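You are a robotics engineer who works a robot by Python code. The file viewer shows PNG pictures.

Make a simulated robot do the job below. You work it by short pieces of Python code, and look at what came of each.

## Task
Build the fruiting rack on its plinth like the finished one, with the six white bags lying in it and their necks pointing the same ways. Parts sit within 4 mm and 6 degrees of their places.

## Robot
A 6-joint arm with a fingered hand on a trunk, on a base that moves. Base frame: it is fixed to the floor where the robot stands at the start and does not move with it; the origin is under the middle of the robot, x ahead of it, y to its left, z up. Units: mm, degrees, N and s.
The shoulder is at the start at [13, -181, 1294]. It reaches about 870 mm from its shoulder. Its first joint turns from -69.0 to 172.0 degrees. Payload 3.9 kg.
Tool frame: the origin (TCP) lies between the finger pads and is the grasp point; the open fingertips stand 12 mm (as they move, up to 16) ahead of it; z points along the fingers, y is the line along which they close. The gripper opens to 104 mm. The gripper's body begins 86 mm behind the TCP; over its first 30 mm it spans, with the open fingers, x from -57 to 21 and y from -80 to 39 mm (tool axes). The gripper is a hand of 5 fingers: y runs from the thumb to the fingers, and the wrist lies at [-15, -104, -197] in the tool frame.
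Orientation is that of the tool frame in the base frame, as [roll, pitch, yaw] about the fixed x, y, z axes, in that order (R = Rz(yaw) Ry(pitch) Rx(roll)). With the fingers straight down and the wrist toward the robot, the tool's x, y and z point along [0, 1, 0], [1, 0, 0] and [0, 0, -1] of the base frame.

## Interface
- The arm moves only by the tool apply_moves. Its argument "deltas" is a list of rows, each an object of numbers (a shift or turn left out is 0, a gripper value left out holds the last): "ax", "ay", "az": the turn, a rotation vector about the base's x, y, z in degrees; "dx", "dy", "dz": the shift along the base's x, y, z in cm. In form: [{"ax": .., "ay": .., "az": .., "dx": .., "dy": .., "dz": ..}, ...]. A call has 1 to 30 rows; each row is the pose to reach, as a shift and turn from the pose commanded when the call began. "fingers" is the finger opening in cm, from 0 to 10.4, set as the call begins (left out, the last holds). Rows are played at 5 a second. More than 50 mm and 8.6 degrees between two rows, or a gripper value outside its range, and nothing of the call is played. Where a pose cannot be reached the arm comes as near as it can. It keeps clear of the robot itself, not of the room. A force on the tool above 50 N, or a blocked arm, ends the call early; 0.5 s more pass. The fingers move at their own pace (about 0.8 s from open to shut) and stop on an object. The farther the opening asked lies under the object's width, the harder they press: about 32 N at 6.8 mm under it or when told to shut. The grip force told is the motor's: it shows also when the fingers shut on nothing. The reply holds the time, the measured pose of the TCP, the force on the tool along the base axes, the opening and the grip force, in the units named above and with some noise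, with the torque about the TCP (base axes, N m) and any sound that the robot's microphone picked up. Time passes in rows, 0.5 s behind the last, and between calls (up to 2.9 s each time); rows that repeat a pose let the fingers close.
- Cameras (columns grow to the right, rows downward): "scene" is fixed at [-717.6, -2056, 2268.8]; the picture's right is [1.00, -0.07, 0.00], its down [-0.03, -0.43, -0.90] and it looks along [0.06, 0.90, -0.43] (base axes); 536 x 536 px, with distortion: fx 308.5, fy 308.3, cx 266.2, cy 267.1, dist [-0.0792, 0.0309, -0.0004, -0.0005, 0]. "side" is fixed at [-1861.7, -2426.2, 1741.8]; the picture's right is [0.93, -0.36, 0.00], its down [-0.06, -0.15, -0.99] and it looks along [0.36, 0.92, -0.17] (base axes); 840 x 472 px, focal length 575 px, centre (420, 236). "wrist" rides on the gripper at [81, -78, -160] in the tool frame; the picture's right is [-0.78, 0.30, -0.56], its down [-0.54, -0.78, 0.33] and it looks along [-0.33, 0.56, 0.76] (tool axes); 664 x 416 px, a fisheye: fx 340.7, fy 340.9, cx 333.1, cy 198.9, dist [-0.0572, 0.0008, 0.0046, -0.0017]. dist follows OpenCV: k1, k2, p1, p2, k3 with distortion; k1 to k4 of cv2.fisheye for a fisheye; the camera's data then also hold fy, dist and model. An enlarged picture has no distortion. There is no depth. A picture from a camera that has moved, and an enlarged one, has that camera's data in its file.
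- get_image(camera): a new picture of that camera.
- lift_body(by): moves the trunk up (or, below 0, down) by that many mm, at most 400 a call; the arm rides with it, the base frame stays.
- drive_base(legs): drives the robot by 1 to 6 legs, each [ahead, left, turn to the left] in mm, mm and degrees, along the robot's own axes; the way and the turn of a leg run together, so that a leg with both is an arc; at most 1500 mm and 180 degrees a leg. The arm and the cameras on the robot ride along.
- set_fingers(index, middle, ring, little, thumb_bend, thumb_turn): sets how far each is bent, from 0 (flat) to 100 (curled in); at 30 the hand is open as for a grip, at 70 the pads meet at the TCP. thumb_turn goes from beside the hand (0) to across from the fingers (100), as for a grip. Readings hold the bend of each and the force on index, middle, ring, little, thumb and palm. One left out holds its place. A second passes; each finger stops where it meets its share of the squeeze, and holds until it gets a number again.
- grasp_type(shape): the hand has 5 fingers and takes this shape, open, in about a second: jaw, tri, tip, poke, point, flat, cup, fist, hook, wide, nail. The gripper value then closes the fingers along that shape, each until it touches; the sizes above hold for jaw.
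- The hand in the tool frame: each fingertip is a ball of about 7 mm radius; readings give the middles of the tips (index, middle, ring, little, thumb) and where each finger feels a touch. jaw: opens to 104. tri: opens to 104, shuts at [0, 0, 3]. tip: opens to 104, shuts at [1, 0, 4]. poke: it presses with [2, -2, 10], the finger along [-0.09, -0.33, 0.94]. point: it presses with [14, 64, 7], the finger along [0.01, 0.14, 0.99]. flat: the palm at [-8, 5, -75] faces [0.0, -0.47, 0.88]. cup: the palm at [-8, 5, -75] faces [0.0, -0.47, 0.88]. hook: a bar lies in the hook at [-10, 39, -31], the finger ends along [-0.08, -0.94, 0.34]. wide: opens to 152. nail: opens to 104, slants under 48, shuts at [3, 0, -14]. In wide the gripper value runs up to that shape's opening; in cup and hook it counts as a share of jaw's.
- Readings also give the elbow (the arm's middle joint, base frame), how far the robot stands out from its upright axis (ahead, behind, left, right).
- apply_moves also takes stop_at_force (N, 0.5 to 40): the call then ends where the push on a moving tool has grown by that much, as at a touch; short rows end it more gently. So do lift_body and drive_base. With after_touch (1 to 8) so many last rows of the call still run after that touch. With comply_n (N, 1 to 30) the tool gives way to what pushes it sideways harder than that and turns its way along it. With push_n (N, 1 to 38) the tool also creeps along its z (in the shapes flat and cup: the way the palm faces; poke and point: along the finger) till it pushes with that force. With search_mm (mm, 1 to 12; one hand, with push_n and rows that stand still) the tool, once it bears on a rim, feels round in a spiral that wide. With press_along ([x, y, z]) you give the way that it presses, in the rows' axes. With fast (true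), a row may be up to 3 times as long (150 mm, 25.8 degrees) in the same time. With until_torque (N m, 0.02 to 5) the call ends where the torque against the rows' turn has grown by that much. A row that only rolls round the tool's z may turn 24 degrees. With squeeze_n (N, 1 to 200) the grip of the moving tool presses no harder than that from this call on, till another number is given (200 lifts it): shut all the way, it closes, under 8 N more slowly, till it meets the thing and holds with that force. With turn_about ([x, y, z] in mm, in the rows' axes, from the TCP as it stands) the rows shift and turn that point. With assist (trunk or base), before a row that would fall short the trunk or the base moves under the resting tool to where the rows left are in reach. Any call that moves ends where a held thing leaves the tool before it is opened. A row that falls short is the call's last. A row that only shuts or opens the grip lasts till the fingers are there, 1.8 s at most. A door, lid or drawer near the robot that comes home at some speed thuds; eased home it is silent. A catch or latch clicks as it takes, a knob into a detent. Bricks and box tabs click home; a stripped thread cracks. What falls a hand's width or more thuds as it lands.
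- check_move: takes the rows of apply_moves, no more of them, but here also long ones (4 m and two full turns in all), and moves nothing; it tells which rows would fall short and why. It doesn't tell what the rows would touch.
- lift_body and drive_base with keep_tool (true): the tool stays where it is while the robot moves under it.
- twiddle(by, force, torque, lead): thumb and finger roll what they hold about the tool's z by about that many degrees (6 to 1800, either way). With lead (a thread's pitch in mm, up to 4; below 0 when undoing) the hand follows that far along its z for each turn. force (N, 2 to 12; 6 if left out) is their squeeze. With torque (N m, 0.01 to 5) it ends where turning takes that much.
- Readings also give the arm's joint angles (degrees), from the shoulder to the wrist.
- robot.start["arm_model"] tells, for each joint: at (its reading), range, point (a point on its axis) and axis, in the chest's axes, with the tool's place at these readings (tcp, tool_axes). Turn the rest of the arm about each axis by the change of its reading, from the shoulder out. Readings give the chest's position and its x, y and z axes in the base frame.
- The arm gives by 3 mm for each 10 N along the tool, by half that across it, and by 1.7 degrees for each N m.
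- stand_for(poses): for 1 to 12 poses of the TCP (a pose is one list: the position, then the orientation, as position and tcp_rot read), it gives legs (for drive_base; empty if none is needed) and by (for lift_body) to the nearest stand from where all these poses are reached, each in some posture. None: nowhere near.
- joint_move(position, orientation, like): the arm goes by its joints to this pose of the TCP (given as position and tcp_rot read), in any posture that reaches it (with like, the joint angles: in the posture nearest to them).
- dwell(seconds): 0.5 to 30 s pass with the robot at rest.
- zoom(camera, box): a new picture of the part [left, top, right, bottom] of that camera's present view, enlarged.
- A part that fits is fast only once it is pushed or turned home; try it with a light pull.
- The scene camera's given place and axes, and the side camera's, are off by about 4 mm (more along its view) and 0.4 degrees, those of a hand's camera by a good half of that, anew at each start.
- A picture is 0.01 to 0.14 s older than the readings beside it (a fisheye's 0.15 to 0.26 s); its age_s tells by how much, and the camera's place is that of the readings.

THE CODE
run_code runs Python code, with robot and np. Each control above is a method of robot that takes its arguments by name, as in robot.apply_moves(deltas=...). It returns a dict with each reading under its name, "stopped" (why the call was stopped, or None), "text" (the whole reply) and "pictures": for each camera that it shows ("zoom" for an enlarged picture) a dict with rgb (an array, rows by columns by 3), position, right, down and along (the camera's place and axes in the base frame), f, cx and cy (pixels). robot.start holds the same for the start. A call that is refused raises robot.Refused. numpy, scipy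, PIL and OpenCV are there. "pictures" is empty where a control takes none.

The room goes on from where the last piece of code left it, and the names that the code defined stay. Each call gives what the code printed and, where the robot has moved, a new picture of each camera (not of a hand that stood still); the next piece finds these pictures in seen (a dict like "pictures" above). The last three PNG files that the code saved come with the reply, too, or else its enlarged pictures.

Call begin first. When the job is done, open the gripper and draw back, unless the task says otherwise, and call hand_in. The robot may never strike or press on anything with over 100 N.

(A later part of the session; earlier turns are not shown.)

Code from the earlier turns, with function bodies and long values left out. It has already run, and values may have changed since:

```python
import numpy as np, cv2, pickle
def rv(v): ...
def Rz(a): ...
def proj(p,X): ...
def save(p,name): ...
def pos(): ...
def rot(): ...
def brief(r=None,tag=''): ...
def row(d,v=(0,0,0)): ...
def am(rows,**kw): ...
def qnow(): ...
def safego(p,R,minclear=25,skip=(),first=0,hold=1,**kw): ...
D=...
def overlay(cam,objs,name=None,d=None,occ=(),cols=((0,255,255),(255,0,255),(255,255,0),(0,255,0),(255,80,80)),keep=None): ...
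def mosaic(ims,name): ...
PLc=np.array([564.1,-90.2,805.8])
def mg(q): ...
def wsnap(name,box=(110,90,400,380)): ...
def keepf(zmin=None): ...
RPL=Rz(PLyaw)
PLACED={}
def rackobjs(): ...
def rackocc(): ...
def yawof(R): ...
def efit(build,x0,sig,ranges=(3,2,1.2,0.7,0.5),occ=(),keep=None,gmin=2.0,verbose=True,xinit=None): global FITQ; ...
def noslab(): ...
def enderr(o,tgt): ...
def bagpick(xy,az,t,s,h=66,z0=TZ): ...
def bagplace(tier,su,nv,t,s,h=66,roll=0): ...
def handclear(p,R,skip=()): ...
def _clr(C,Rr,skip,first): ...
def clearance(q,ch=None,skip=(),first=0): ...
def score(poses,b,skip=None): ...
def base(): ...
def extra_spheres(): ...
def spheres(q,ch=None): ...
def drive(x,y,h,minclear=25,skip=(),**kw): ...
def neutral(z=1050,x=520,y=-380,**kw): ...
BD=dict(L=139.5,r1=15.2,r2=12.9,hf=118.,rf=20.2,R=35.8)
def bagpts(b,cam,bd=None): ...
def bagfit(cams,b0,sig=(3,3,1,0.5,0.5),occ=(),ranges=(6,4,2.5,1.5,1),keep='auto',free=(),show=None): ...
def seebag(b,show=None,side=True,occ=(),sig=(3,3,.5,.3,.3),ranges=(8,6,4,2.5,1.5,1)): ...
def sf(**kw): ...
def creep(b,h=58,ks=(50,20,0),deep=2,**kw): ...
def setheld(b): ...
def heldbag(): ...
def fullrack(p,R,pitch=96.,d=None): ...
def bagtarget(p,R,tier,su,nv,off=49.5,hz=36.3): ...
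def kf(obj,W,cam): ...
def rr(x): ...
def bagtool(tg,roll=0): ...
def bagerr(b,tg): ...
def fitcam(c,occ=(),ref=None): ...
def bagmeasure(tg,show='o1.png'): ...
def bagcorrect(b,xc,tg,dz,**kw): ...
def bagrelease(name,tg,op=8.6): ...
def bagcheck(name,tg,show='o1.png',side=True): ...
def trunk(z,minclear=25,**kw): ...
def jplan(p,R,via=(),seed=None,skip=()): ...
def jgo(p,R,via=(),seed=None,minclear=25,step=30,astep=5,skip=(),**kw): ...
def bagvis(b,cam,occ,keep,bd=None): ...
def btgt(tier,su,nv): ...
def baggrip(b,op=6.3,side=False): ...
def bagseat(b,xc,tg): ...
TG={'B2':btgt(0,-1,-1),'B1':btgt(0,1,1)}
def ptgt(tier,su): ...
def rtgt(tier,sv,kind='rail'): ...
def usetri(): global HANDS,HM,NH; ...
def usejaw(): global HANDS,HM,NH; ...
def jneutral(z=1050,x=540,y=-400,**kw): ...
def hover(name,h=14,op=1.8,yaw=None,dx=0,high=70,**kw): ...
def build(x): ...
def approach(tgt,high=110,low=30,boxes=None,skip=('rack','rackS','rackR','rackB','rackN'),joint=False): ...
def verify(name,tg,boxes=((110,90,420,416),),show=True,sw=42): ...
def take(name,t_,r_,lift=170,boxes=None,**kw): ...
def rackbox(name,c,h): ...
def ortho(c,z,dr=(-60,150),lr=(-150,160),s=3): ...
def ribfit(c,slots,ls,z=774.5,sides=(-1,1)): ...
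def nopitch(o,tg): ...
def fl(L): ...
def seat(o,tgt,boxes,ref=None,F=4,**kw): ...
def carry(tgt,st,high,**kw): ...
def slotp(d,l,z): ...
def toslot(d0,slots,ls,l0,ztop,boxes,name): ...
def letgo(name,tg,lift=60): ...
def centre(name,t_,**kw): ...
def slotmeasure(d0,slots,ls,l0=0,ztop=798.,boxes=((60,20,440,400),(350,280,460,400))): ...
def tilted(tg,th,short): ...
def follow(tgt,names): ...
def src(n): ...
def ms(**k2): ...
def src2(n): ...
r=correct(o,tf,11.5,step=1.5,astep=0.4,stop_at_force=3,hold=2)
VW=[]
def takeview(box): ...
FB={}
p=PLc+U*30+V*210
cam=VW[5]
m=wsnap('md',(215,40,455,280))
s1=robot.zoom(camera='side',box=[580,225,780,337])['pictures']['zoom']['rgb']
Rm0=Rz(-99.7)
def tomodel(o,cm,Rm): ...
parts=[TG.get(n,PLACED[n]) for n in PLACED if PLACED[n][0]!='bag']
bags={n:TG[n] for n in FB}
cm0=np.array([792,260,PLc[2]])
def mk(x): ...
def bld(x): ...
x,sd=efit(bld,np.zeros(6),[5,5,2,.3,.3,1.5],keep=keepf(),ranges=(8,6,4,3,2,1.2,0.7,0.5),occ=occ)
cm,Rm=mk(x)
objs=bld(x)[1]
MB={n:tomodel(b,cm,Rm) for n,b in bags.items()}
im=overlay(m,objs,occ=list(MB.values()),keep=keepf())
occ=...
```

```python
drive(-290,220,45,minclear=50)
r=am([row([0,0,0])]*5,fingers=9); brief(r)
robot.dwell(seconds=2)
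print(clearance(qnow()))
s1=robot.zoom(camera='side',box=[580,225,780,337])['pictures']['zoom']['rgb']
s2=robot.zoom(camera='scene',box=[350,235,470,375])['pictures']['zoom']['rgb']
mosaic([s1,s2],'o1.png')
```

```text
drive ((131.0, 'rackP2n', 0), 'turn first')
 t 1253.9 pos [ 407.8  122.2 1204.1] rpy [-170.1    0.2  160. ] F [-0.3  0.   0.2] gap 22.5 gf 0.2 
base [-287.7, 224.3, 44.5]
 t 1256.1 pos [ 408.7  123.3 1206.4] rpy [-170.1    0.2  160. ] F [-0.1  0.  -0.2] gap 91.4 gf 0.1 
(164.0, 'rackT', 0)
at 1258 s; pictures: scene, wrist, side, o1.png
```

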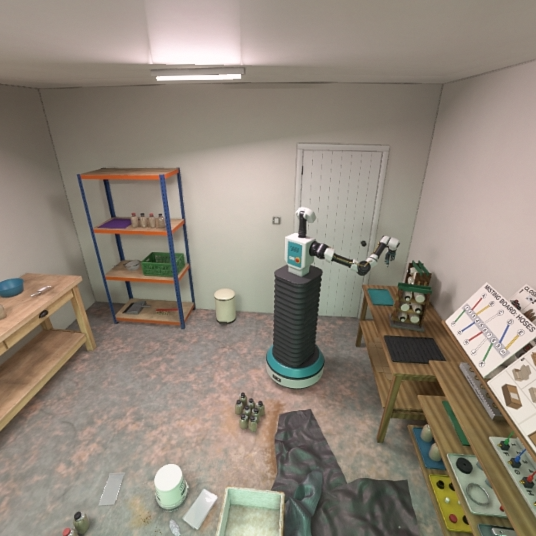

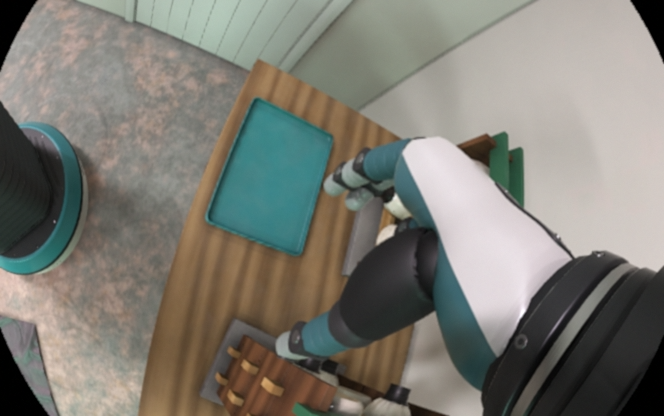

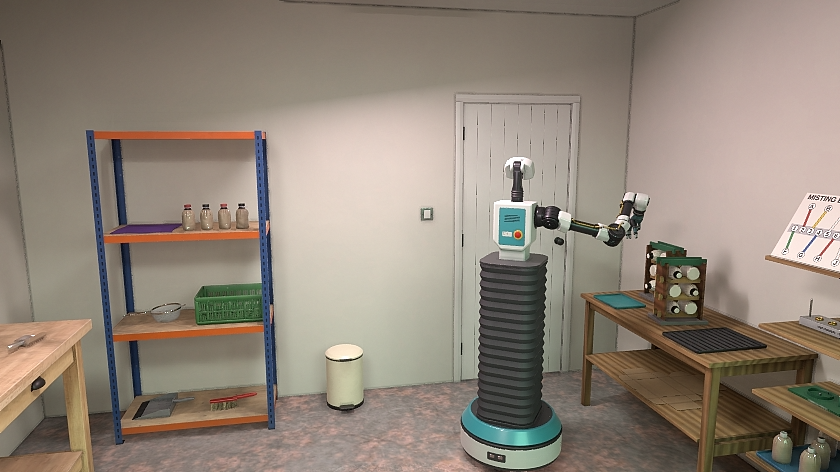

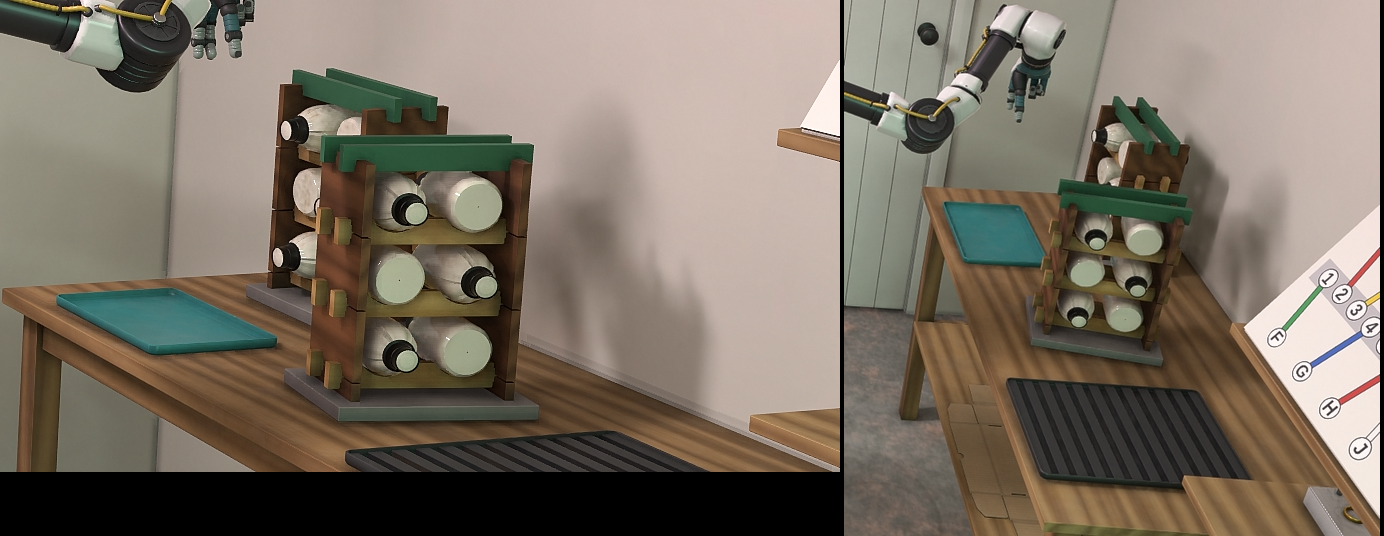

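Request:
hand_in()

```text
Handed in.
```

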